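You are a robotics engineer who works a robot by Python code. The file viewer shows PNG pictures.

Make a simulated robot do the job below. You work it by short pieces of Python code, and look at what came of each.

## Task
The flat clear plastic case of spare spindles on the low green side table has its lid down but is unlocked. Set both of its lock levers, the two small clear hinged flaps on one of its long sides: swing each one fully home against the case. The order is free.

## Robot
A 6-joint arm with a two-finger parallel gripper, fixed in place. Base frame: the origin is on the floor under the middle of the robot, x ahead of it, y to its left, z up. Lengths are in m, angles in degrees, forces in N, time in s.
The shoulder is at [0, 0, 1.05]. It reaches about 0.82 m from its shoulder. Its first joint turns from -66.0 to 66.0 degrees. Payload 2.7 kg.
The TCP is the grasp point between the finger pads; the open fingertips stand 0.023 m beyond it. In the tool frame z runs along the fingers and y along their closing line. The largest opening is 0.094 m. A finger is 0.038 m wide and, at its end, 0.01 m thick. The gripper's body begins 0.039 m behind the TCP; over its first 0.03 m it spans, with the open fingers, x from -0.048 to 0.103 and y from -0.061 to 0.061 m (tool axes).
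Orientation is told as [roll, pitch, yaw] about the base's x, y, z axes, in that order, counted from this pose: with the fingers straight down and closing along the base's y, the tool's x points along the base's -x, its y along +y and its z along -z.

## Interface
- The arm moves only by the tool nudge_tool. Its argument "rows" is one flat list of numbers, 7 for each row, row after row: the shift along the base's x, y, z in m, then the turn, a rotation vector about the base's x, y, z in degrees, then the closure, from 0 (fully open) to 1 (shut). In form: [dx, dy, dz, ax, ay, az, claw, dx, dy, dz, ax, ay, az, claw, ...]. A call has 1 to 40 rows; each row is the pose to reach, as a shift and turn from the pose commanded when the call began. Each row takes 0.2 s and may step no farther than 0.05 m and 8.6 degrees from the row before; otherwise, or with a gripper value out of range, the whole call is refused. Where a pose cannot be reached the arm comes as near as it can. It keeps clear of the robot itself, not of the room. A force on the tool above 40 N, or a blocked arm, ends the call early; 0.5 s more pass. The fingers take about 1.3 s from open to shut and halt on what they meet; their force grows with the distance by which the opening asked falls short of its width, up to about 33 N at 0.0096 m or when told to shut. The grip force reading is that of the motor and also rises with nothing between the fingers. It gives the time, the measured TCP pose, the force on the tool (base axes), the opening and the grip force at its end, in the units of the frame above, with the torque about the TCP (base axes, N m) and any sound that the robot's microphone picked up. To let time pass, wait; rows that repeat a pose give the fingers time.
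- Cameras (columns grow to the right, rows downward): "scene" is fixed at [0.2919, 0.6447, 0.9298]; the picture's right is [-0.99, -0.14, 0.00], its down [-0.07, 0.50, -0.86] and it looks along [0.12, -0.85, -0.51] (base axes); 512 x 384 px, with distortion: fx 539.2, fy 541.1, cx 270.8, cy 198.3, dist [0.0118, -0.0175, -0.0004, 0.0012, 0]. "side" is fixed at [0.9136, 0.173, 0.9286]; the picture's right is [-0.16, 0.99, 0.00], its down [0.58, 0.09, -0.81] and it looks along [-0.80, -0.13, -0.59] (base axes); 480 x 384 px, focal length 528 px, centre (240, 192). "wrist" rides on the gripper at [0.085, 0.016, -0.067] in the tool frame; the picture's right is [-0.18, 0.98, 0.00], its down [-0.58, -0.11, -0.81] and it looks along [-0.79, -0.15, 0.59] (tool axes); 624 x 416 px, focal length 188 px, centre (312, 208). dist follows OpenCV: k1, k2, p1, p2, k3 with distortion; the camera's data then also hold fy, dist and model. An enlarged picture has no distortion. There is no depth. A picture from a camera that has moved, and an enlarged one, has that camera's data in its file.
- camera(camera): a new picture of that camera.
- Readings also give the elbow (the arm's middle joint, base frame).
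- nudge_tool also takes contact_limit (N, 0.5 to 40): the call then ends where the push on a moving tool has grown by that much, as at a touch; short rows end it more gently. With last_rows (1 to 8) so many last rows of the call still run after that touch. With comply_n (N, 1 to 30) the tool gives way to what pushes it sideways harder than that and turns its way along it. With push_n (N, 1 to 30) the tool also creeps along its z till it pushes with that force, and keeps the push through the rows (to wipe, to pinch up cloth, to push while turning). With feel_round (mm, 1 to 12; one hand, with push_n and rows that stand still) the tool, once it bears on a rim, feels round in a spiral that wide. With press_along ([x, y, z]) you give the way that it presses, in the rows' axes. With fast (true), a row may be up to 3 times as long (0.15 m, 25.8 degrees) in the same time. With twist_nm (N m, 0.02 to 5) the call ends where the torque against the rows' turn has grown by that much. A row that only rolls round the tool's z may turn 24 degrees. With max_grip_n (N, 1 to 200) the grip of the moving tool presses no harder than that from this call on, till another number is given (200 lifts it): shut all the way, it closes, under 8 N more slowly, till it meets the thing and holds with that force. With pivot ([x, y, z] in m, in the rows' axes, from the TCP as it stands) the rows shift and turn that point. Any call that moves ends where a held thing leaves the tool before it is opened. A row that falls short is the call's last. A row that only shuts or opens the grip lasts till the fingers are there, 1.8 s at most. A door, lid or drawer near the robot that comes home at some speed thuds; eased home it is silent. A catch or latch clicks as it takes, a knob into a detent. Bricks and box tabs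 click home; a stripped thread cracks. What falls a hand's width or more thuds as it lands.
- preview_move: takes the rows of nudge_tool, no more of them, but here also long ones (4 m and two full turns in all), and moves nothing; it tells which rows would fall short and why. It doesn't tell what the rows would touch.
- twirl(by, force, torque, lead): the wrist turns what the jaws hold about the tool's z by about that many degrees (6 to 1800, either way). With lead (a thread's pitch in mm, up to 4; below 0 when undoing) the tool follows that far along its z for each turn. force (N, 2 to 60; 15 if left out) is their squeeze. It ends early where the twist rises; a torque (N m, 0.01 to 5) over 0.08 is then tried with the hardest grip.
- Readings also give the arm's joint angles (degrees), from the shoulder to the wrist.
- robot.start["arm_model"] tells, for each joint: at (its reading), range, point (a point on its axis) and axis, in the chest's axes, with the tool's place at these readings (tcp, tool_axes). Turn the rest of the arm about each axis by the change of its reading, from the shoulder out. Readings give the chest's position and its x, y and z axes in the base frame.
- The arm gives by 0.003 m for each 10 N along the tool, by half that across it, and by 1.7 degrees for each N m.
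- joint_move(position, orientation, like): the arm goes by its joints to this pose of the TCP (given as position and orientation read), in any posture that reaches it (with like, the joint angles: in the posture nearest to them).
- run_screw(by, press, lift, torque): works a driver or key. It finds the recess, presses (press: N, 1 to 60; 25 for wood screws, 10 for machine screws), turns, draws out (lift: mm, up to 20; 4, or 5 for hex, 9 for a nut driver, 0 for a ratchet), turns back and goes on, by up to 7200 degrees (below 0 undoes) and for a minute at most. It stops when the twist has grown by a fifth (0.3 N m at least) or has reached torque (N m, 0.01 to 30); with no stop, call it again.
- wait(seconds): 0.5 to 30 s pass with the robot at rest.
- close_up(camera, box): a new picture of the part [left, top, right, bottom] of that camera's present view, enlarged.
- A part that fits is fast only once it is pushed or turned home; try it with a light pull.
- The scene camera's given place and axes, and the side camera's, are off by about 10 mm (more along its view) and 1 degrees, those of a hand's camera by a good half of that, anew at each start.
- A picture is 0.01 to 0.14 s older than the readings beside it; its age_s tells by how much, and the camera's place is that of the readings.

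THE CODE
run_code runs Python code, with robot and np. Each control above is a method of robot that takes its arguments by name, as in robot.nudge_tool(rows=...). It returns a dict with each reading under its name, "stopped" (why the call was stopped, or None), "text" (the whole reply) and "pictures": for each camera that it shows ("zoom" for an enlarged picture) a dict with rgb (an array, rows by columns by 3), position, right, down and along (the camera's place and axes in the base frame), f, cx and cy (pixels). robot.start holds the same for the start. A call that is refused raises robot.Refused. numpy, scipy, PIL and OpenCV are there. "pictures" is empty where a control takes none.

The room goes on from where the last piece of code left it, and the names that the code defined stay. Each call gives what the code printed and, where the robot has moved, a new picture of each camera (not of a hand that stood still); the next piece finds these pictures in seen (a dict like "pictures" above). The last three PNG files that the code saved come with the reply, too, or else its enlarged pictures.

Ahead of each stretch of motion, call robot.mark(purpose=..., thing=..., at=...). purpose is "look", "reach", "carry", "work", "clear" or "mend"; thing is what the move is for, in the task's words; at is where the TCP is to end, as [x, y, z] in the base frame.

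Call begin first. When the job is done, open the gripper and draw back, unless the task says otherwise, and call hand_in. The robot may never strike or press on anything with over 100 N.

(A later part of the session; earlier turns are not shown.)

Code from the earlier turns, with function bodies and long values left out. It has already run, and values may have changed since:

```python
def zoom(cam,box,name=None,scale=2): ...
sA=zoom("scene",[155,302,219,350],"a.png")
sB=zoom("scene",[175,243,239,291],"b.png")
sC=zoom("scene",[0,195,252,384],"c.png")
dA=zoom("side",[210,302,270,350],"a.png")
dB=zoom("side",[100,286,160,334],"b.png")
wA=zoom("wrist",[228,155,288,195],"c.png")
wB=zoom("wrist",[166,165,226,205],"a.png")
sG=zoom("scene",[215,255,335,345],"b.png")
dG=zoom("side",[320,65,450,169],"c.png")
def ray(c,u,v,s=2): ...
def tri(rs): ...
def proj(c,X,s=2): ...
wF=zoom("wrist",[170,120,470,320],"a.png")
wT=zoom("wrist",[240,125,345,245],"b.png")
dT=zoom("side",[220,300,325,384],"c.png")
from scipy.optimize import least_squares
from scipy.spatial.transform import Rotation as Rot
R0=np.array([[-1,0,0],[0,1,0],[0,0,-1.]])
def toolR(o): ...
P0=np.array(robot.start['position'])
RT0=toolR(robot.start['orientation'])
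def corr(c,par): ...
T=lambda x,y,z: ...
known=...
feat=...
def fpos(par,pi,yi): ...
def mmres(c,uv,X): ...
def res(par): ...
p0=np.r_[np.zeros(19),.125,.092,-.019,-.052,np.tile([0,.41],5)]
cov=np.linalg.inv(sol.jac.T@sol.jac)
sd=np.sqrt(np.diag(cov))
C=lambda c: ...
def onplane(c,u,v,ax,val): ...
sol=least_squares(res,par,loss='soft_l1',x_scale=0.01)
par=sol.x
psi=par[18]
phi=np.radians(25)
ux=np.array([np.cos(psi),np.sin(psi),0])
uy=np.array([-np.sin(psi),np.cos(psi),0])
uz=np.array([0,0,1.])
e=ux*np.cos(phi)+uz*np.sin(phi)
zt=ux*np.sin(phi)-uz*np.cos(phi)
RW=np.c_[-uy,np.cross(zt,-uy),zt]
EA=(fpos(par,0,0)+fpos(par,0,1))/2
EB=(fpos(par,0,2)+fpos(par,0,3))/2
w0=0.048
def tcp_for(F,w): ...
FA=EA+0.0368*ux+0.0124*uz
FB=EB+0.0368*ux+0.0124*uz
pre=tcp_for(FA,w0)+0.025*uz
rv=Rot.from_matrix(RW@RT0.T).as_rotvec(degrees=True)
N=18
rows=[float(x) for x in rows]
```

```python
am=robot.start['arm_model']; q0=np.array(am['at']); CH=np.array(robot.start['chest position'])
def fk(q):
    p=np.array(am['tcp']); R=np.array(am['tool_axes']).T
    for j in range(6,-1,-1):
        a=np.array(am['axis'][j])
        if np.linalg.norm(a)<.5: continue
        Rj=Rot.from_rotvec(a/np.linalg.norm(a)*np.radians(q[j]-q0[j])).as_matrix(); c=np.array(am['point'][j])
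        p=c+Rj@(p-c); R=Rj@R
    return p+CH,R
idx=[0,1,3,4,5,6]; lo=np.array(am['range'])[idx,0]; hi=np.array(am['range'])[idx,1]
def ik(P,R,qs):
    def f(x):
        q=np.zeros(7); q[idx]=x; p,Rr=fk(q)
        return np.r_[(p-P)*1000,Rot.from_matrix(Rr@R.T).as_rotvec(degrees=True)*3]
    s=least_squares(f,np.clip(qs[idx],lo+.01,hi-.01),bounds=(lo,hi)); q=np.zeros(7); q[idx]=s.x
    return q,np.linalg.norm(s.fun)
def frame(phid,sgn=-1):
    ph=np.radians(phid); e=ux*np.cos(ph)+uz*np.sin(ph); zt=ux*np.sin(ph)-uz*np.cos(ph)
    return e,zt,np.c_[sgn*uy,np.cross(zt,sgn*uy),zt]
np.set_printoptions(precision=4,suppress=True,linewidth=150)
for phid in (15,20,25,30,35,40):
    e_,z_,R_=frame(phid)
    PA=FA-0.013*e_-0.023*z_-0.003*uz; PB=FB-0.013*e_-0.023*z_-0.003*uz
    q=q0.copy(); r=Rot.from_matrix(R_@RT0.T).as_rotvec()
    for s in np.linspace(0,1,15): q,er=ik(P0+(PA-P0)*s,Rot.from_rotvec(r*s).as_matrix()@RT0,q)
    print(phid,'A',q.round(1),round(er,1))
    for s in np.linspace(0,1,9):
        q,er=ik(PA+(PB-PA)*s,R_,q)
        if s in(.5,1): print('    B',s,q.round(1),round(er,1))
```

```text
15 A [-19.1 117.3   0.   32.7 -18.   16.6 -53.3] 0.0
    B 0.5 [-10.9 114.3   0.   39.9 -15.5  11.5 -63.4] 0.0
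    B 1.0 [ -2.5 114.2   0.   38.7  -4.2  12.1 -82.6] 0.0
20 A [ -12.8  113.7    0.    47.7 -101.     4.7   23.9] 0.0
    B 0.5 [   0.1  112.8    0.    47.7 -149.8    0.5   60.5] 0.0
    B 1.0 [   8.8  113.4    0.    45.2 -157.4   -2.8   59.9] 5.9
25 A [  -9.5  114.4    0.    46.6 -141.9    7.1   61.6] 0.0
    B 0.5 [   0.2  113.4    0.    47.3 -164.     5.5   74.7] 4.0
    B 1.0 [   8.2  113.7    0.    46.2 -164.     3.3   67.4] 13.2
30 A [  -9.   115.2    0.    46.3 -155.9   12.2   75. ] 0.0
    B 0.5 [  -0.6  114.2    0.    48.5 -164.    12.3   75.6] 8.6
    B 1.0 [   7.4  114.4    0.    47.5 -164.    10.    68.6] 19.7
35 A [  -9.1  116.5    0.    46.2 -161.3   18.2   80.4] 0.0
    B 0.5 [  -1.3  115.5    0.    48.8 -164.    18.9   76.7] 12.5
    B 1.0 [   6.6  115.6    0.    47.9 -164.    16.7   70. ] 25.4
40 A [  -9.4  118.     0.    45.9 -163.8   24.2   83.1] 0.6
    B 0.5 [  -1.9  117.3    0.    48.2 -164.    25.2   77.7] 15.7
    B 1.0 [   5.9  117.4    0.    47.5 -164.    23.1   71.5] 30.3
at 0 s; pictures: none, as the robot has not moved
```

```python
def jac_sv(q):
    J=[];p,R=fk(q)
    for j in idx:
        qq=q.copy();qq[j]+=.01;p2,R2=fk(qq)
        J.append(np.r_[(p2-p)/np.radians(.01)/.3,Rot.from_matrix(R2@R.T).as_rotvec()/np.radians(.01)])
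    J=np.array(J); return round(np.linalg.svd(J)[1][-1],3),round(np.linalg.det(J),3)
def geom(E,phid):
    e_,z_,R_=frame(phid); wend=0.0125/np.sin(np.radians(phid))
    F=E+0.010*ux+wend*e_
    return F,wend,e_,z_,R_
for phid,qs in [(14,[-19,115,0,40,-18,16,-53]),(15,[-19,115,0,40,-18,16,-53]),(16,[-19,115,0,40,-18,16,-53]),(17,[-19,115,0,40,-18,16,-53]),(18,[-19,115,0,40,-18,16,-53]),(27,[-19,115,0,45,18,-12,-90]),(30,[-19,115,0,45,18,-12,-90]),(33,[-19,115,0,45,18,-12,-90])]:
    for n,E in (('A',EA),('B',EB)):
        F,wend,e_,z_,R_=geom(E,phid)
        q=np.array(qs,float)
        for lab,w,dz in (('end',wend-.003,-.003),('start',wend+.018,0),('pre',wend+.018,.022)):
            q,er=ik(F-w/2*e_-.023*z_+dz*uz,R_,q); print(phid,n,lab,q.round(1),round(er,1),jac_sv(q))
```

```text
14 A end [-18.7 118.    0.   29.8 -15.8  18.3 -56. ] 9.0 (np.float64(0.089), np.float64(0.148))
14 A start [-19.  118.    0.   30.6 -15.4  18.4 -56. ] 2.9 (np.float64(0.093), np.float64(0.155))
14 A pre [-18.9 111.4   0.   41.2 -18.5  15.  -52.9] 0.0 (np.float64(0.098), np.float64(0.185))
14 B end [ -2.4 118.    0.   29.3  -2.8  18.5 -84.1] 2.0 (np.float64(0.124), np.float64(0.178))
14 B start [ -2.5 115.9   0.   34.7  -3.1  15.4 -83.8] 0.0 (np.float64(0.137), np.float64(0.186))
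14 B pre [ -2.5 109.1   0.   45.3  -4.1  11.6 -82.7] 0.0 (np.float64(0.112), np.float64(0.19))
15 A end [-18.8 118.    0.   30.7 -18.1  17.  -53.6] 6.6 (np.float64(0.083), np.float64(0.136))
15 A start [-19.1 118.    0.   31.6 -17.8  16.9 -53.6] 0.7 (np.float64(0.086), np.float64(0.142))
15 A pre [-18.8 110.4   0.   44.6 -25.1  11.9 -46.3] 0.0 (np.float64(0.067), np.float64(0.138))
15 B end [ -2.4 117.8   0.   30.3  -3.   16.9 -83.9] 0.0 (np.float64(0.126), np.float64(0.17))
15 B start [ -2.5 115.    0.   37.3  -4.   12.7 -82.8] 0.0 (np.float64(0.117), np.float64(0.163))
15 B pre [ -2.5 108.6   0.   47.4  -5.6   9.1 -81.2] 0.0 (np.float64(0.085), np.float64(0.149))
16 A end [-18.9 118.    0.   31.7 -20.9  15.6 -50.8] 4.3 (np.float64(0.074), np.float64(0.123))
16 A start [-19.1 117.1   0.   34.7 -22.7  14.2 -48.6] 0.0 (np.float64(0.071), np.float64(0.122))
16 A pre [-18.3 109.5   0.   48.8 -38.4   8.4 -33.4] 0.0 (np.float64(0.03), np.float64(0.072))
16 B end [ -2.5 116.7   0.   33.4  -3.9  13.9 -83. ] 0.0 (np.float64(0.121), np.float64(0.157))
16 B start [ -2.5 114.3   0.   39.7  -5.4  10.1 -81.4] 0.0 (np.float64(0.092), np.float64(0.134))
16 B pre [ -2.5 108.1   0.   49.5  -8.4   6.5 -78.4] 0.0 (np.float64(0.054), np.float64(0.099))
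17 A end [-18.9 118.    0.   32.7 -24.2  14.2 -47.5] 2.1 (np.float64(0.063), np.float64(0.108))
17 A start [-18.9 115.9   0.   38.9 -32.1  10.7 -39.4] 0.0 (np.float64(0.043), np.float64(0.084))
17 A pre [-14.6 108.1   0.   54.8 -81.7   4.5   6.6] 0.0 (np.float64(0.017), np.float64(0.056))
17 B end [ -2.5 115.9   0.   36.   -5.1  11.2 -81.7] 0.0 (np.float64(0.1), np.float64(0.134))
17 B start [ -2.5 113.7   0.   41.9  -7.8   7.4 -79. ] 0.0 (np.float64(0.063), np.float64(0.096))
17 B pre [ -2.2 107.5   0.   53.2 -20.6   2.5 -66.5] 0.1 (np.float64(0.0), np.float64(0.0))
18 A end [-18.8 118.    0.   33.9 -28.5  12.6 -43.3] 0.0 (np.float64(0.051), np.float64(0.09))
18 A start [-17.1 114.4   0.   45.  -58.3   6.4 -14.7] 0.0 (np.float64(0.012), np.float64(0.033))
18 A pre [ -12.1  107.9    0.    55.8 -106.7    4.2   29.2] 0.0 (np.float64(0.035), np.float64(0.112))
18 B end [ -2.5 115.1   0.   38.4  -7.1   8.5 -79.7] 0.0 (np.float64(0.073), np.float64(0.103))
18 B start [ -2.4 113.2   0.   44.6 -13.8   4.3 -73. ] 0.0 (np.float64(0.024), np.float64(0.04))
18 B pre [ -2.2 107.5   0.   53.  -14.3   1.8 -72.7] 1.7 (np.float64(0.0), np.float64(-0.0))
27 A end [ -14.2  114.4    0.    35.9   95.4   -6.8 -172. ] 10.3 (np.float64(0.042), np.float64(-0.128))
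27 A start [ -14.4  114.2    0.    37.1   95.6   -7.  -172. ] 6.5 (np.float64(0.044), np.float64(-0.134))
27 A pre [ -14.4  109.     0.    43.6   95.7   -6.9 -172. ] 1.6 (np.float64(0.047), np.float64(-0.156))
27 B end [  -2.5  113.4    0.    44.4   18.    -5.  -104.8] 0.0 (np.float64(0.028), np.float64(-0.052))
27 B start [ -2.8 112.7   0.   48.2  12.   -8.1 -98.6] 0.0 (np.float64(0.065), np.float64(-0.117))
27 B pre [ -2.8 107.4   0.   56.5   9.  -10.9 -95.5] 0.0 (np.float64(0.099), np.float64(-0.198))
30 A end [ -14.5  115.5    0.    34.2   95.4   -7.7 -172. ] 1.9 (np.float64(0.046), np.float64(-0.136))
30 A start [ -15.5  115.1    0.    35.9   89.7   -8.1 -165.4] 0.0 (np.float64(0.047), np.float64(-0.139))
30 A pre [ -17.6  109.4    0.    45.    71.2   -9.7 -144.7] 0.0 (np.float64(0.051), np.float64(-0.163))
30 B end [ -2.8 113.3   0.   47.9   9.6 -11.3 -96.2] 0.0 (np.float64(0.099), np.float64(-0.175))
30 B start [ -2.9 113.    0.   50.4   8.3 -13.4 -94.8] 0.0 (np.float64(0.122), np.float64(-0.218))
30 B pre [ -3.  107.7   0.   58.2   7.1 -16.  -93.4] 0.0 (np.float64(0.151), np.float64(-0.301))
33 A end [ -17.3  115.9    0.    35.3   74.1  -10.2 -148.4] 0.0 (np.float64(0.05), np.float64(-0.145))
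33 A start [ -18.7  115.6    0.    37.9   65.   -11.7 -137.9] 0.0 (np.float64(0.058), np.float64(-0.162))
33 A pre [ -20.   109.9    0.    47.5   52.7  -14.1 -124.1] 0.0 (np.float64(0.079), np.float64(-0.226))
33 B end [ -3.  113.6   0.   49.7   7.5 -16.4 -94. ] 0.0 (np.float64(0.149), np.float64(-0.265))
33 B start [ -3.1 113.5   0.   51.6   7.  -18.2 -93.3] 0.0 (np.float64(0.167), np.float64(-0.301))
33 B pre [ -3.1 108.3   0.   59.3   6.2 -20.7 -92.4] 0.0 (np.float64(0.195), np.float64(-0.389))
at 0 s; pictures: none, as the robot has not moved
```

```python
FA,wend,e,zt,RW=geom(EA,35); FB=geom(EB,35)[0]; w0=0.038
pre=tcp_for(FA,w0)-0.055*zt
qpre,er=ik(pre,RW,np.array([-20,110,0,50,45,-16,-120.])); print(pre,qpre,er,jac_sv(qpre))
oW=Rot.from_matrix(RW@R0.T).as_euler('xyz',degrees=True); print(oW, np.abs(toolR(oW)-RW).max())
for s in np.linspace(0,1,9):
    p,R=fk(q0+(qpre-q0)*s); print(p,Rot.from_matrix(R@R0.T).as_euler('xyz',degrees=True).round(1))
q=qpre
for P in (tcp_for(FA,w0),tcp_for(FA,wend-.003)-.003*uz,tcp_for(FA,w0)-.03*zt,(tcp_for(FA,w0)+tcp_for(FB,w0))/2-.03*zt,tcp_for(FB,w0)-.03*zt,tcp_for(FB,wend-.003)-.003*uz):
    q,er=ik(P,RW,q); print(P,q.round(1),round(er,2),jac_sv(q))
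```

```text
[0.4518 0.1097 0.4926] [ -23.7233  103.4592    0.       65.2739   34.2341  -25.1511 -101.0446] 1.948832958813874e-12 (np.float64(0.181), np.float64(-0.483))
[-35.       0.      89.0899] 1.231653667943533e-16
[0.3437 0.2481 0.6265] [0.1 0.1 0. ]
[0.3607 0.2427 0.6062] [ 2.8 -3.7 11.3]
[0.3779 0.2339 0.5868] [ 3.  -8.7 22.5]
[0.3948 0.2217 0.5685] [  0.2 -13.6  33.9]
[0.4108 0.2059 0.5512] [ -5.6 -17.2  45.9]
[0.4251 0.1866 0.5349] [-13.5 -18.   58.3]
[0.4371 0.1639 0.5197] [-22.  -15.4  70.2]
[0.4462 0.1381 0.5056] [-29.6  -9.2  80.6]
[0.4518 0.1097 0.4926] [-35.   -0.   89.1]
[0.4834 0.1092 0.4476] [ -20.   116.     0.    39.2   55.4  -14.4 -127.1] 0.0 (np.float64(0.075), np.float64(-0.198))
[0.4912 0.1091 0.4501] [ -19.1  116.2    0.    36.9   60.9  -13.  -133.6] 0.0 (np.float64(0.064), np.float64(-0.174))
[0.4662 0.1095 0.4721] [ -22.4  108.5    0.    55.2   39.6  -20.9 -108.2] 0.0 (np.float64(0.138), np.float64(-0.365))
[0.4651 0.0404 0.4721] [-13.7 107.6   0.   62.   19.9 -25.  -96.2] 0.0 (np.float64(0.204), np.float64(-0.458))
[ 0.464  -0.0287  0.4721] [ -3.3 107.3   0.   65.1   5.3 -27.4 -91.2] 0.0 (np.float64(0.258), np.float64(-0.521))
[ 0.4891 -0.0291  0.4501] [ -3.  114.    0.   50.5   6.8 -19.5 -93.2] 0.0 (np.float64(0.178), np.float64(-0.318))
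at 0 s; pictures: none, as the robot has not moved
```

```python
L=lambda a:[float(x) for x in a]
robot.mark(purpose="reach",thing="first lock lever of the clear case",at=L(tcp_for(FA,w0)))
r=robot.joint_move(position=L(pre),orientation=L(oW),like=L(qpre)); print(r['text'])
```

```text
t: 3.5
position: [0.4517, 0.1105, 0.4926]
orientation: [-35.3, 0.0, 89.3]
force: [0.3, 0.0, 0.1]
moment: [0.0, 0.03, -0.02]
width: 0.094
gripper_force: 0.0
joint angles: [-23.7, 103.7, 0.0, 65.0, 33.8, -25.4, -100.8]
elbow: [0.2792, 0.1229, 0.945]
chest position: [0.0002, 0.0, 1.0491]
chest axes: [[1.0, 0.0, 0.0], [0.0, 1.0, 0.0], [0.0, 0.0, 1.0]]
at 3 s; pictures: scene, wrist, side
```

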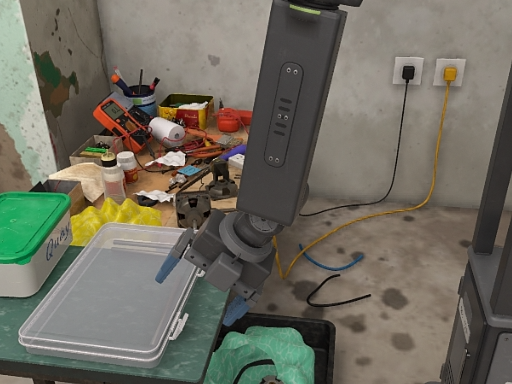

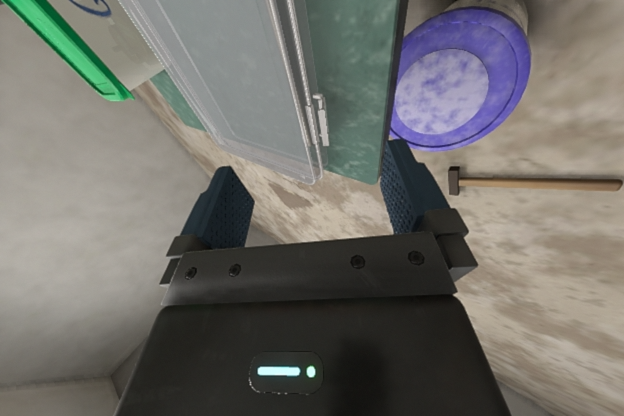

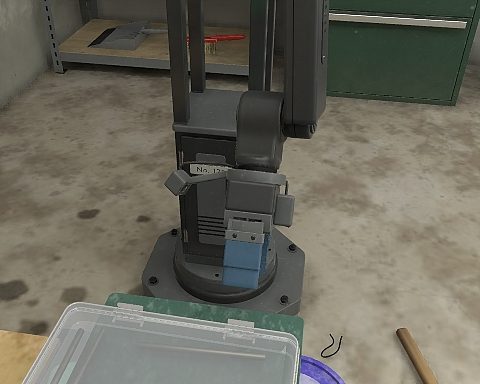

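```python
P1=np.array(r['position']); RT1=toolR(r['orientation'])
w1=zoom("wrist",[265,85,370,155],"a.png"); w1['cam']='wrist'; w1['RT']=RT1
s1=zoom("scene",[140,245,260,335],"b.png"); s1['cam']='scene'
d1=zoom("side",[190,250,300,338],"c.png"); d1['cam']='side'
for n,(pi,yi,_) in feat.items():
    if n[0]=='A': print(n,proj(C(w1),fpos(par,pi,yi)).round())
T1=lambda x,y,z: P1+RT1@np.array([x,y,z])
for sx in(1,-1):
    for sy in (1,-1): print(sx,sy,proj(C(s1),T1(.019*sx,.047*sy,.023)).round(),proj(C(d1),T1(.019*sx,.047*sy,.023)).round())
```

```text
Ato+ [745. 749.]
Ato- [687. 327.]
Ati+ [680. 756.]
Ati- [610. 339.]
Abo+ [746. 588.]
Aco+ [606. 722.]
Aco- [525. 311.]
Aci+ [552. 711.]
Aci- [463. 304.]
1 1 [761. 526.] [396. 203.]
1 -1 [261. 207.] [287. 316.]
-1 1 [704. 693.] [655. 237.]
-1 -1 [179. 361.] [587. 357.]
at 3 s; pictures: a.png, b.png, c.png
```

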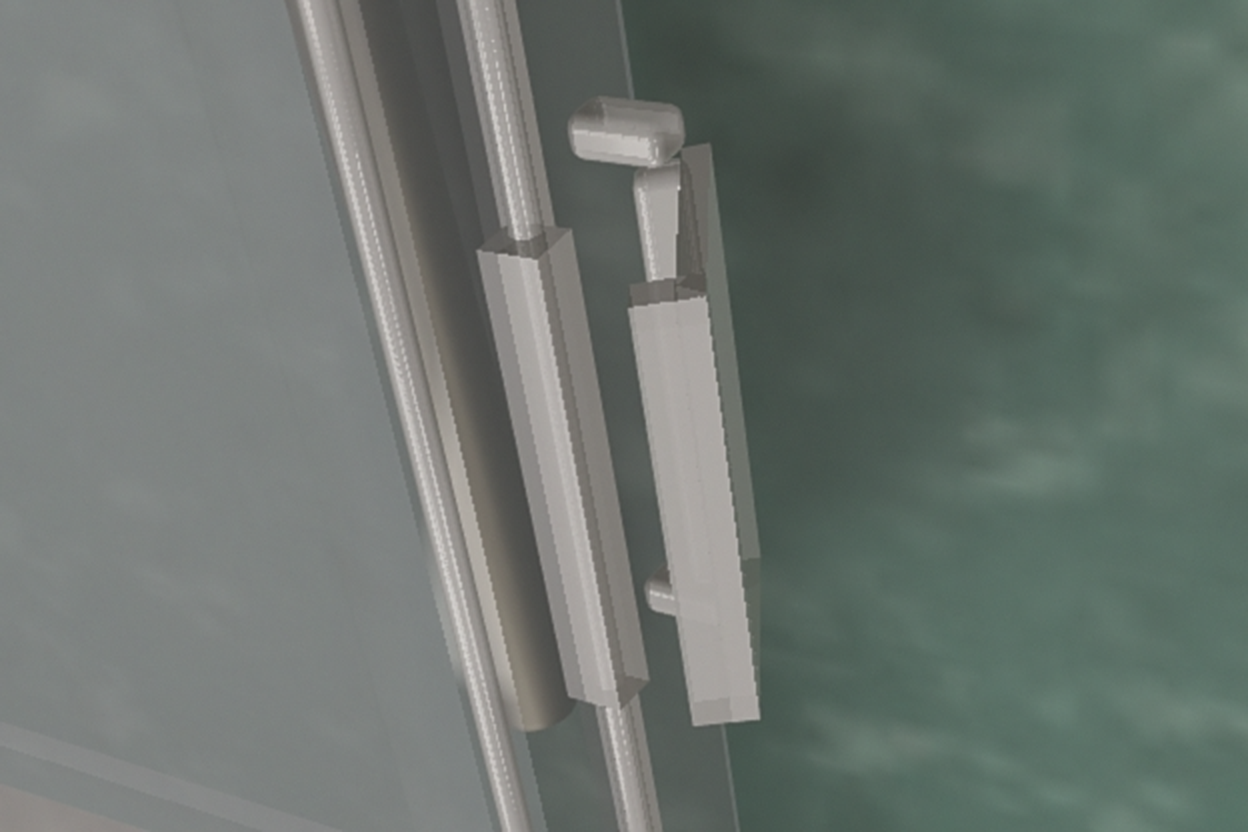

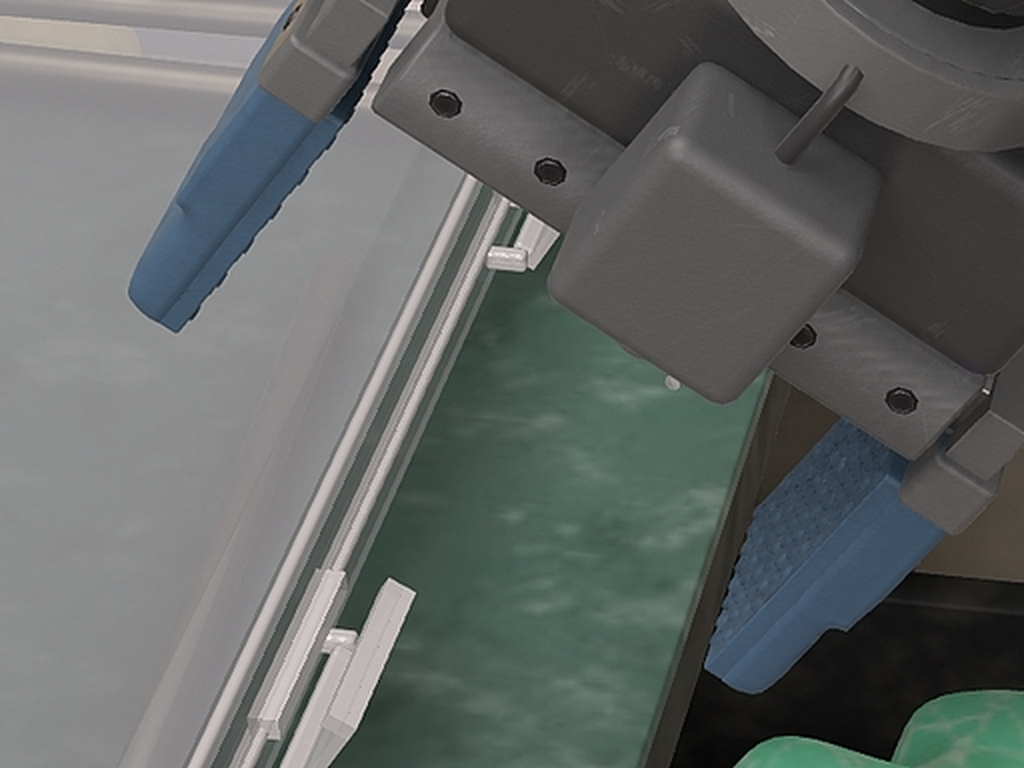

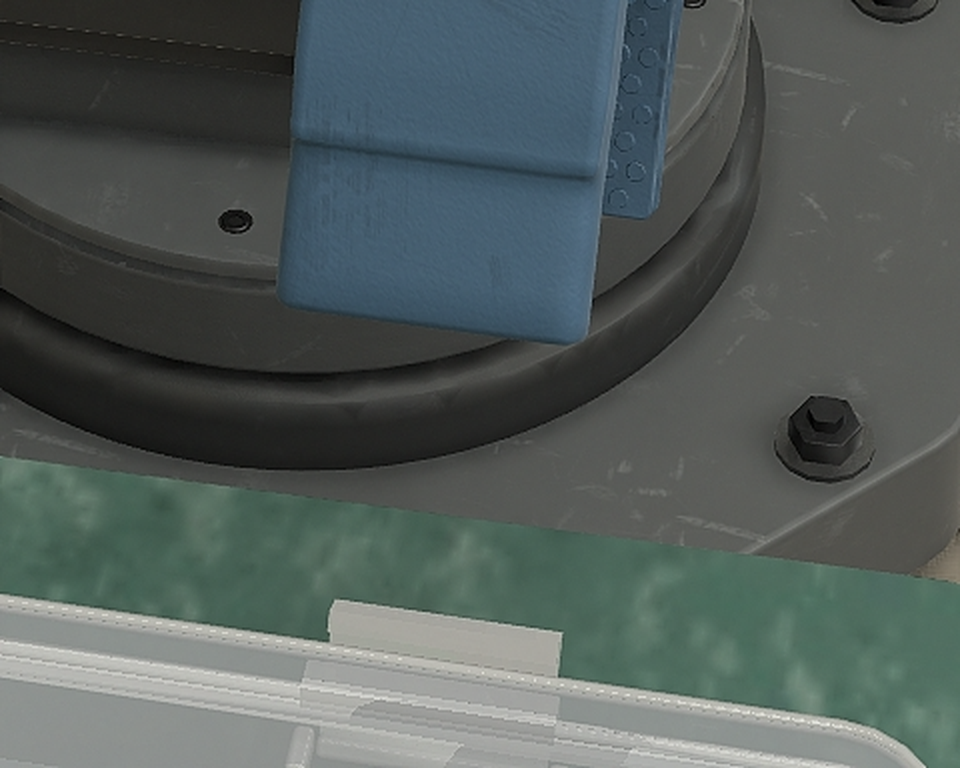

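```python
known+=[(s1,(177,333),T1(-.019,-.047,.023)),(s1,(704,667),T1(-.019,.047,.023)),(d1,(648,220),T1(-.019,.047,.023))]
feat['Ato+'][2].append((w1,760,719)); feat['Ato-'][2].append((w1,706,297))
feat['Ati+'][2].append((w1,694,726)); feat['Ati-'][2].append((w1,628,309))
feat['Abo+'][2].append((w1,760,556)); feat['Abo-']=(2,1,[(w1,710,143)])
feat['Aco+'][2].append((w1,620,708)); feat['Aco-'][2].append((w1,540,259))
feat['Aci+'][2].append((w1,569,696)); feat['Aci-'][2].append((w1,478,251))
# the catch is a bit longer than the lever: give it its own ends
_f=fpos
def fpos(par,pi,yi):
    X=_f(par,pi,yi)
    if pi>=3: X=X+np.array([0,.001 if yi in(0,2) else -.001,0])
    return X
sol=least_squares(res,par,loss='soft_l1',x_scale=0.01); par=sol.x
cov=np.linalg.inv(sol.jac.T@sol.jac); sd=np.sqrt(np.diag(cov))
print(par[:18].reshape(3,6)); print('psi',np.degrees(par[18]),np.degrees(sd[18])); print(par[19:23],sd[19:23]); print(par[23:].reshape(-1,2),sd[23:25]); print(np.round(res(par),1))
for n,uv in dict(hinge=(290,562),bo=(319,601),to=(428,457),ti=(375,428),tib=(364,450),co=(285,440),cob=(286,475)).items():
    print(n,onplane(sA,*uv,1,par[19]))
# lines along the case: intersect view planes in the profile
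def prof(obs):
    psi=par[18]; ux=np.array([np.cos(psi),np.sin(psi),0]); A=[];b=[]
    for c,u,v in obs:
        p,d=ray(C(c),u,v); p=p-np.array([.49,0,0]); n=np.array([-d[2],d@ux]); n/=np.linalg.norm(n)
        A.append(n); b.append(n@np.array([p@ux,p[2]]))
    x=np.linalg.lstsq(np.array(A),np.array(b),rcond=None)[0]; return x,np.array(A)@x-b
print('lid bead',prof([(sA,212,330),(w1,394,400),(wA,760,555),(dA,480,386)]))
print('table edge',prof([(sA,955,560),(dA,480,108),(wT,300,168)]))
print('case foot',prof([(sA,215,660),(w1,625,45),(wA,1000,323)]))
```

```text
[[-0.006  -0.0043  0.0084 -0.009  -0.003   0.0088]
 [-0.0075 -0.0075 -0.0045  0.0181  0.0006 -0.0038]
 [ 0.0007  0.0008 -0.0025 -0.0011  0.0084 -0.0004]]
psi -0.8409346846716798 0.21249519952332407
[ 0.1248  0.0927 -0.0142 -0.0464] [0.0005 0.0005 0.0009 0.001 ]
[[-0.0067  0.4238]
 [-0.0024  0.4264]
 [ 0.0045  0.4059]
 [ 0.0054  0.4251]
 [ 0.0104  0.4253]] [0.0008 0.0007]
[-0.8 -0.5  1.  -0.8 -0.2  0.7 -0.9 -0.9 -0.6  1.5  0.  -0.3  0.1  0.2 -0.5 -0.2  1.2 -0.1 -0.6 -1.2  0.2  0.4 -0.1 -1.1 -0.2  2.4  0.9 -0.3 -0.6
 -0.1 -0.5 -0.8  0.8 -0.7 -0.6 -0.4  1.6  3.5  0.   2.9  1.7  0.4 -0.2  0.5 -0.2  0.3  0.2 -0.3  0.   0.1 -0.2 -0.4 -0.6 -0.1 -0.2 -0.  -0.2 -0.5
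  0.7 -0.1  0.7  0.1  0.4  0.3  0.2 -0.2 -0.4 -0.2 -0.2 -0.   0.2  0.4 -0.1 -0.5  0.   0.3 -0.1  0.  -0.5  0.3  0.2 -0.2 -0.  -0.5  0.3 -0.4  0.1
  0.9  1.   0.3 -0.4 -0.3 -0.1 -0.5  0.  -0.  -0.3 -0.1  0.6 -0.4  0.2  0.9 -0.1 -0.3  0.5 -0.1 -0.5 -0.3 -1.   0.3  0.4 -0.5 -0.2  1.1 -0.1  0.2
 -0.2  1.   0.1 -0.4 -0.9 -0.3 -0.1  0.9  0.5 -0.8  0.  -0.7 -0.2  0.7  0.1  0.9  0.2 -0.7 -0.5  0.6  0.1 -0. ]
hinge [0.4984 0.1248 0.4101]
bo [0.4962 0.1248 0.4059]
to [0.4851 0.1248 0.4239]
ti [0.4894 0.1248 0.4266]
tib [0.4906 0.1248 0.424 ]
co [0.4975 0.1248 0.4241]
cob [0.4978 0.1248 0.4201]
lid bead (array([0.011 , 0.4348]), array([-0.0003, -0.0007,  0.0009,  0.0001]))
table edge (array([-0.0455,  0.4005]), array([ 0.0006, -0.0002, -0.0005]))
case foot (array([0.0115, 0.4046]), array([ 0.    , -0.0002,  0.0001]))
at 3 s; pictures: none, as the robot has not moved
```

```python
EA=(fpos(par,0,0)+fpos(par,0,1))/2; EB=(fpos(par,0,2)+fpos(par,0,3))/2
FA=EA+0.0265*ux+0.0117*uz; FB=EB+0.0265*ux+0.0117*uz; w0=0.037
cl=lambda w:1-w/0.094
G=tcp_for(FA,w0); print(EA,EB,FA,G)
cmd=pre.copy(); rows=[]
via=G+0.006*uz
for i in range(1,12):
    rows+=L((via-cmd)*i/11)+[0,0,0,cl(w0)*min(1,i/4)]
for dz in (.004,.0025,.001,0,-.001,-.002,-.003,-.004):
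    rows+=L(G+dz*uz-cmd)+[0,0,0,cl(w0)]
robot.mark(purpose="reach",thing="first lock lever of the clear case",at=L(G))
r=robot.nudge_tool(rows=rows,contact_limit=4); print(r['text'])
def tips(r):
    P=np.array(r['position']);R=toolR(r['orientation']);w=r['width']
    return P+R@np.array([0,-w/2,.023]),P+R@np.array([0,w/2,.023])
print(tips(r))
zoom("scene",[135,290,215,350],"a.png"); zoom("wrist",[235,130,400,240],"b.png");
```

```text
[0.4849 0.1088 0.4238] [ 0.4828 -0.0302  0.4238] [0.5114 0.1084 0.4355] [0.483  0.1089 0.4438]
t: 7.7
position: [0.4838, 0.109, 0.4427]
orientation: [-35.3, 0.0, 89.2]
force: [-0.1, -0.9, -0.4]
moment: [-0.02, -0.01, -0.01]
width: 0.0366
gripper_force: 0.4
joint angles: [-19.7, 117.8, 0.0, 36.0, 58.1, -13.8, -130.5]
elbow: [0.2527, 0.0886, 0.8756]
joints allow a turn about the tool's z of: [300.0, -40.0]
chest position: [0.0002, 0.0, 1.0491]
chest axes: [[1.0, 0.0, 0.0], [0.0, 1.0, 0.0], [0.0, 0.0, 1.0]]
stopped in row 19: the force on the tool changed by as much as was asked; the commanded pose now lies on the row's line, as far along as the tool got
(array([0.512 , 0.1086, 0.4345]), array([0.4822, 0.109 , 0.4134]))
at 8 s; pictures: scene, wrist, side, a.png, b.png
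```

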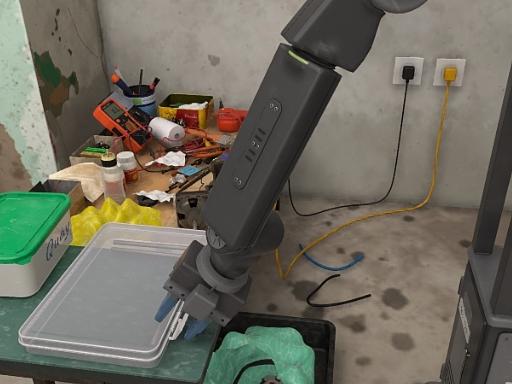

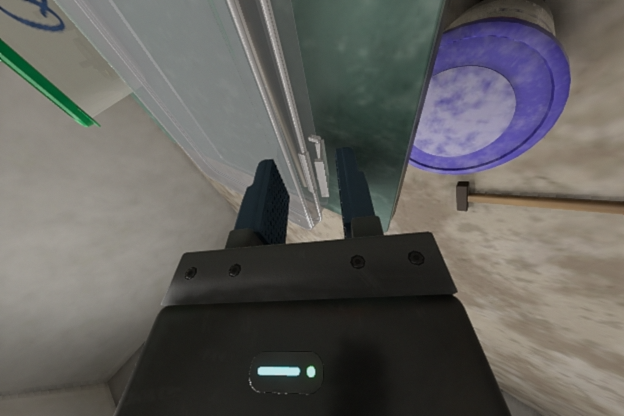

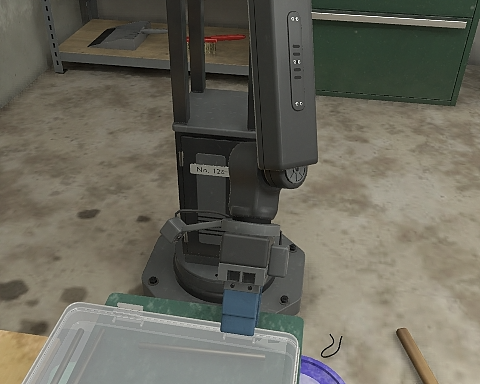

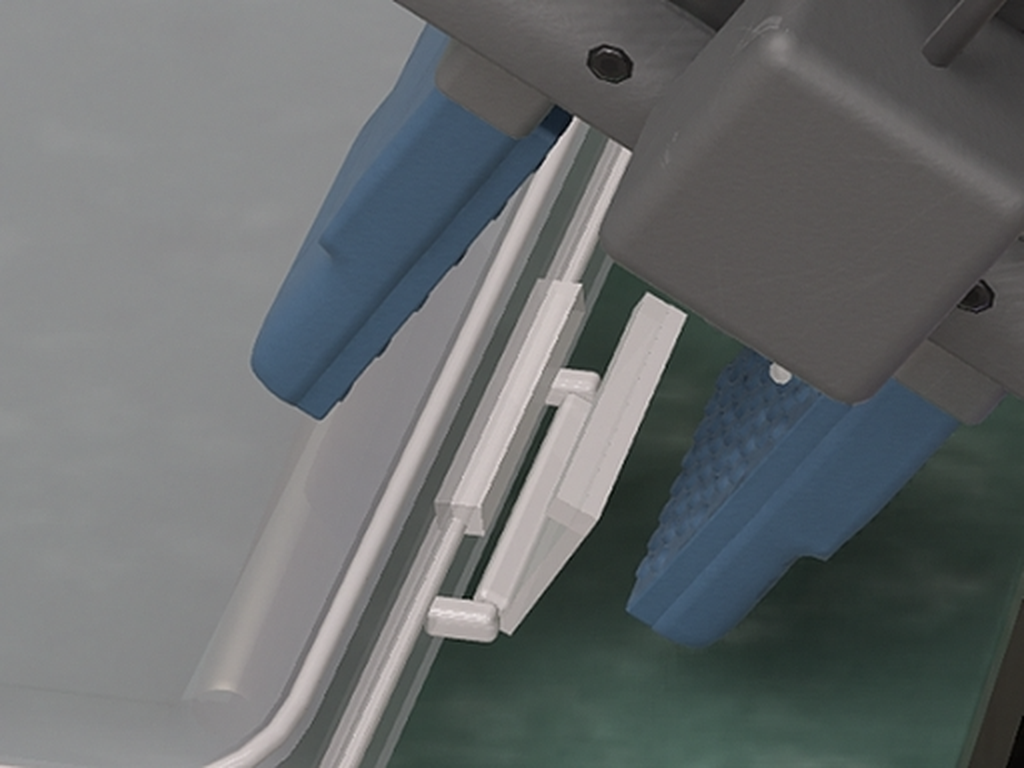

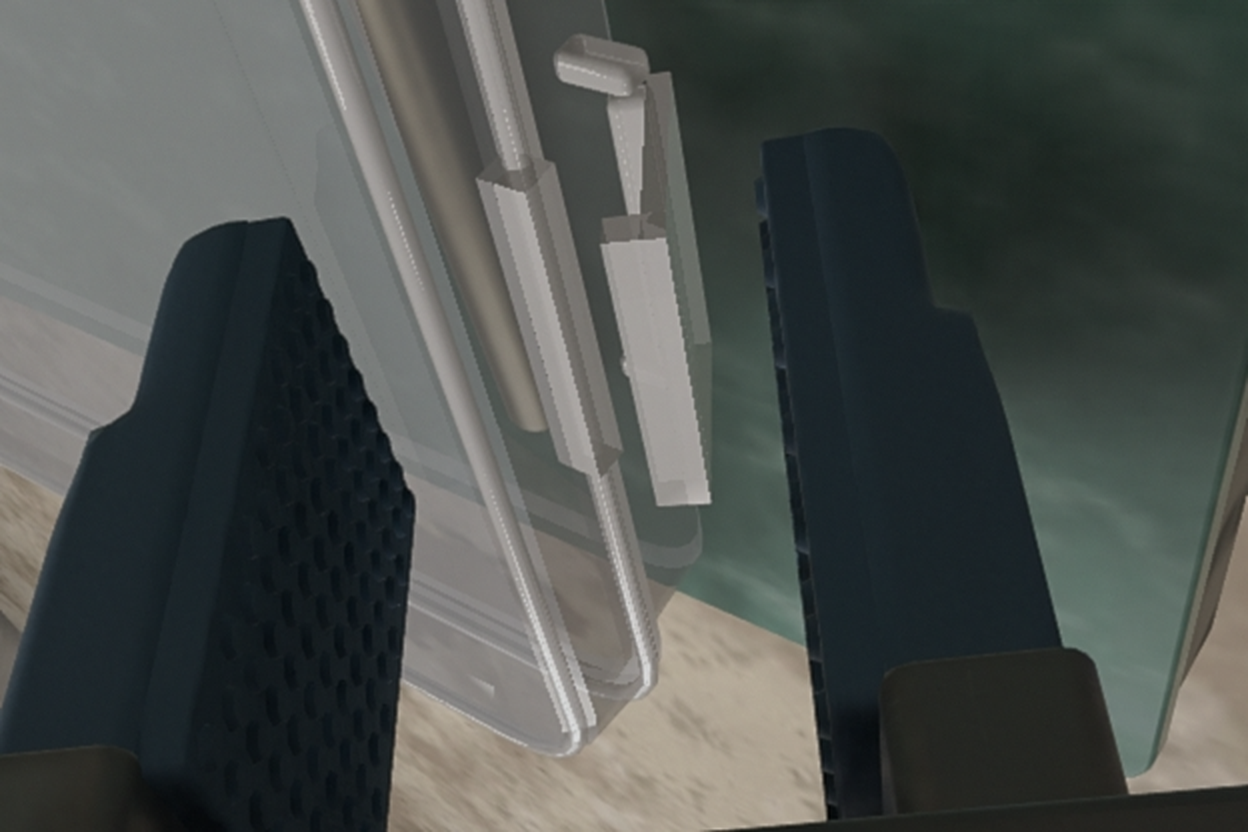

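```python
def pinch_rows(wstart,wend,wcmd,press):
    ws=np.linspace(wstart,wcmd,7)[1:]
    rows=[];n=12
    rows+=L(-press*.6*uz)+[0,0,0,cl(wstart)]
    for i in range(n+2):
        w=ws[min(i//2,5)]
        wa=max(wend,wstart-(wstart-wcmd)*(i+0.3)/n)
        rows+=L((wstart-wa)/2*e-press*uz)+[0,0,0,float(cl(w))]
    return rows
rows=pinch_rows(0.037,0.0208,0.0172,0.0025)
print(np.array(rows).reshape(-1,7))
print(robot.preview_move(rows=rows)['text'])
for dz in(.002,.004,.008): print(dz,robot.preview_move(rows=[0,0,-dz,0,0,0,cl(w0)])['text'])
```

```text
[[-0.     -0.     -0.0015  0.      0.      0.      0.6064]
 [ 0.0002 -0.     -0.0024  0.      0.      0.      0.6415]
 [ 0.0009 -0.     -0.0019  0.      0.      0.      0.6415]
 [ 0.0016 -0.     -0.0014  0.      0.      0.      0.6766]
 [ 0.0022 -0.     -0.0009  0.      0.      0.      0.6766]
 [ 0.0029 -0.     -0.0005  0.      0.      0.      0.7117]
 [ 0.0036 -0.0001  0.      0.      0.      0.      0.7117]
 [ 0.0043 -0.0001  0.0005  0.      0.      0.      0.7468]
 [ 0.0049 -0.0001  0.001   0.      0.      0.      0.7468]
 [ 0.0056 -0.0001  0.0014  0.      0.      0.      0.7819]
 [ 0.0063 -0.0001  0.0019  0.      0.      0.      0.7819]
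 [ 0.0066 -0.0001  0.0021  0.      0.      0.      0.817 ]
 [ 0.0066 -0.0001  0.0021  0.      0.      0.      0.817 ]
 [ 0.0066 -0.0001  0.0021  0.      0.      0.      0.817 ]
 [ 0.0066 -0.0001  0.0021  0.      0.      0.      0.817 ]]
every row is in reach
0.002 every row is in reach
0.004 every row is in reach
0.008 would fall short: row 1 (row 1: joint 2 at its end (1 is at the shoulder); short by 0.007 m and 0.0 degrees; no clear posture reaches the last pose from here)
at 8 s; pictures: scene, wrist, side
```

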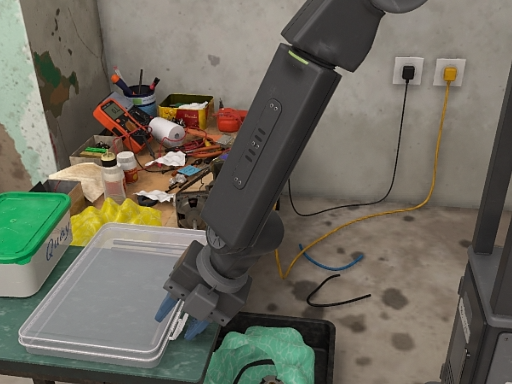

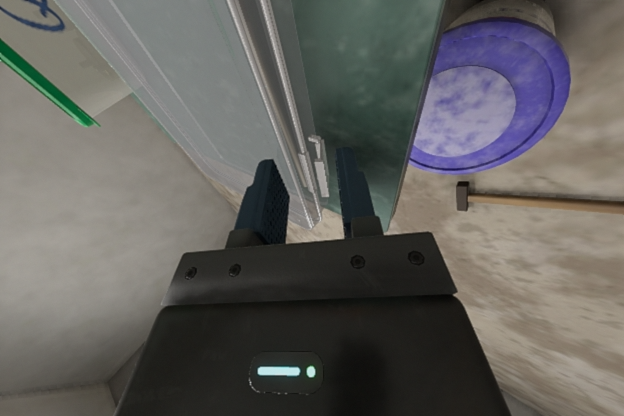

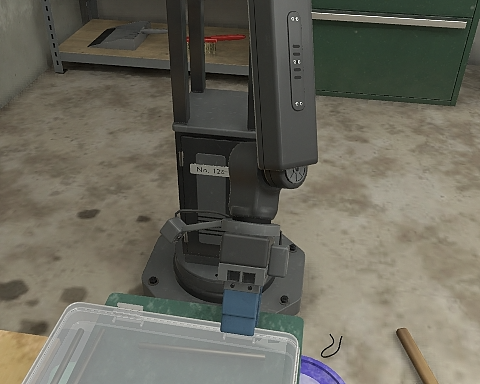

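```python
qn=np.array(r['joint angles']); Pm,Rm=fk(qn); print(Pm,r['position'])
Ft=Pm+Rm@np.array([0,-.0183,.023])
for dphi in (0,-1.5,-3,2):
    Rr=Rot.from_rotvec(-uy*np.radians(dphi)).as_matrix()
    out=[]
    for w,pr in((.0366,.0005),(.031,.0015),(.026,.0025),(.0208,.0025)):
        P=Ft-pr*uz-(Rr@Rm)@np.array([0,-w/2,.023]); hi[1]=125
        q,er=ik(P,Rr@Rm,qn); out.append((q[1].round(2),q[4].round(1)))
    print(dphi,out)
hi[1]=118
```

```text
[0.4843 0.1091 0.4417] [0.4838, 0.109, 0.4427]
0 [(np.float64(117.95), np.float64(58.4)), (np.float64(118.06), np.float64(60.2)), (np.float64(118.2), np.float64(62.0)), (np.float64(118.03), np.float64(63.1))]
-1.5 [(np.float64(117.47), np.float64(65.4)), (np.float64(117.61), np.float64(67.8)), (np.float64(117.78), np.float64(70.1)), (np.float64(117.64), np.float64(71.7))]
-3 [(np.float64(117.05), np.float64(74.7)), (np.float64(117.22), np.float64(77.8)), (np.float64(117.41), np.float64(80.7)), (np.float64(117.3), np.float64(82.8))]
2 [(np.float64(118.66), np.float64(52.0)), (np.float64(118.74), np.float64(53.2)), (np.float64(118.84), np.float64(54.4)), (np.float64(118.64), np.float64(55.0))]
at 8 s; pictures: none, as the robot has not moved
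```

```python
def pinch_rows(wstart,wend,wcmd,press,dphi=0):
    ws=np.linspace(wstart,wcmd,7)[1:]; rows=[];n=12
    F=wstart/2*e+.023*zt
    for i in range(n+2):
        w=ws[min(i//2,5)]
        wa=max(wend,wstart-(wstart-wcmd)*(i+0.3)/n); k=min(1,(i+1)/6)
        rv=-uy*dphi*k; Rr=Rot.from_rotvec(rv,degrees=True).as_matrix()
        rows+=L(F-press*k*uz-Rr@(wa/2*e+.023*zt))+L(rv)+[float(cl(w))]
    return rows
rows=pinch_rows(0.037,0.0208,0.0172,0.0025,-1)
robot.mark(purpose="work",thing="first lock lever of the clear case",at=L(np.array(r['position'])+rows[-7:-4]))
r=robot.nudge_tool(rows=rows); print(r['text']); print(tips(r))
zoom("scene",[135,290,215,350],"a.png"); zoom("wrist",[235,130,400,240],"b.png");
```

```text
t: 10.6
position: [0.4925, 0.1104, 0.4463]
orientation: [-34.2, 0.1, 88.9]
force: [-2.7, 0.3, 6.2]
mean force: [-2.94, 0.51, 8.54]
moment: [0.07, -0.13, -0.01]
width: 0.0204
gripper_force: 9.5
joint angles: [-18.0, 117.4, 0.0, 33.6, 71.5, -11.4, -145.2]
elbow: [0.2564, 0.0831, 0.8764]
joints allow a turn about the tool's z of: [320.0, -30.0]
chest position: [0.0001, 0.0, 1.0491]
chest axes: [[1.0, 0.0, 0.0001], [0.0, 1.0, 0.0], [-0.0001, 0.0, 1.0]]
heard: click
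(array([0.5139, 0.11  , 0.433 ]), array([0.497 , 0.1103, 0.4215]))
at 11 s; pictures: scene, wrist, side, a.png, b.png
```

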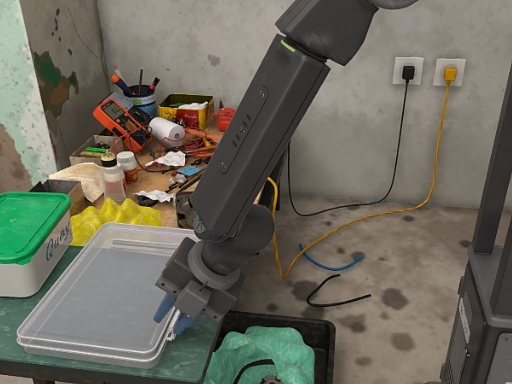

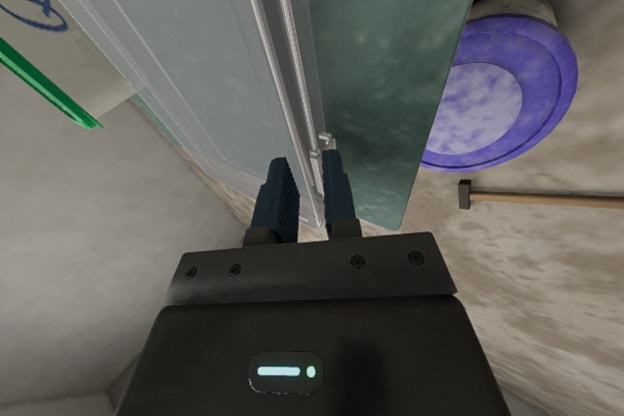

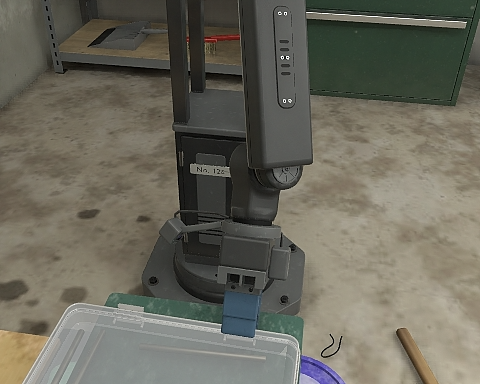

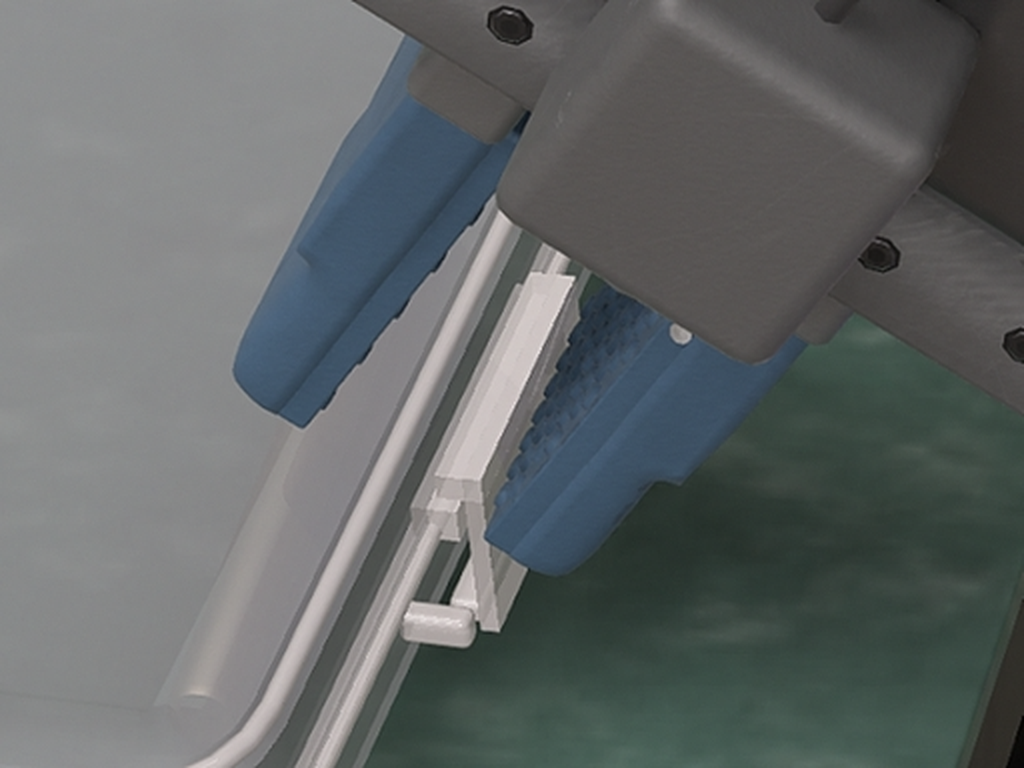

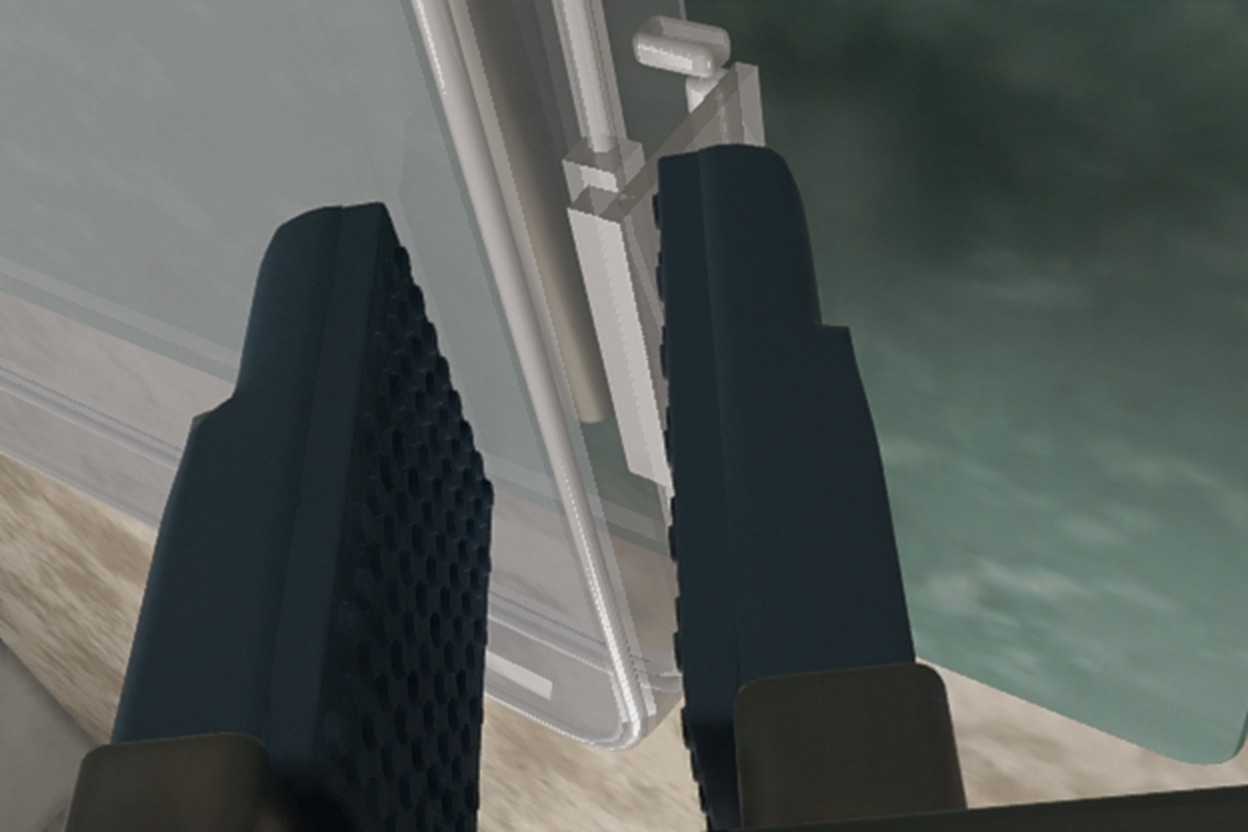

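```python
s2=zoom("scene",[135,290,215,350]); s2['cam']='scene'
w2=zoom("wrist",[235,130,400,240]); w2['cam']='wrist'; w2['RT']=toolR(r['orientation'])
to=prof([(s2,479,480),(w2,621,222)])[0]; bo=prof([(s2,499,632),(w2,757,66)])[0]
print(to,bo,np.degrees(np.arctan2(bo[0]-to[0],to[1]-bo[1])))
a=onplane(s2,479,480,1,.1262);b=onplane(s2,499,632,1,.1262);print(a,b,np.degrees(np.arctan2(b[0]-a[0],a[2]-b[2])))
dB2=zoom("side",[100,286,160,334],"a.png"); dB2['cam']='side'
sA2=zoom("scene",[155,302,219,350],"b.png"); sA2['cam']='scene'
```

```text
[0.0058 0.4277] [0.0051 0.4076] -2.0638390870727825
[0.4971 0.1262 0.4291] [0.497  0.1262 0.4075] -0.35013605854999974
at 11 s; pictures: a.png, b.png
```

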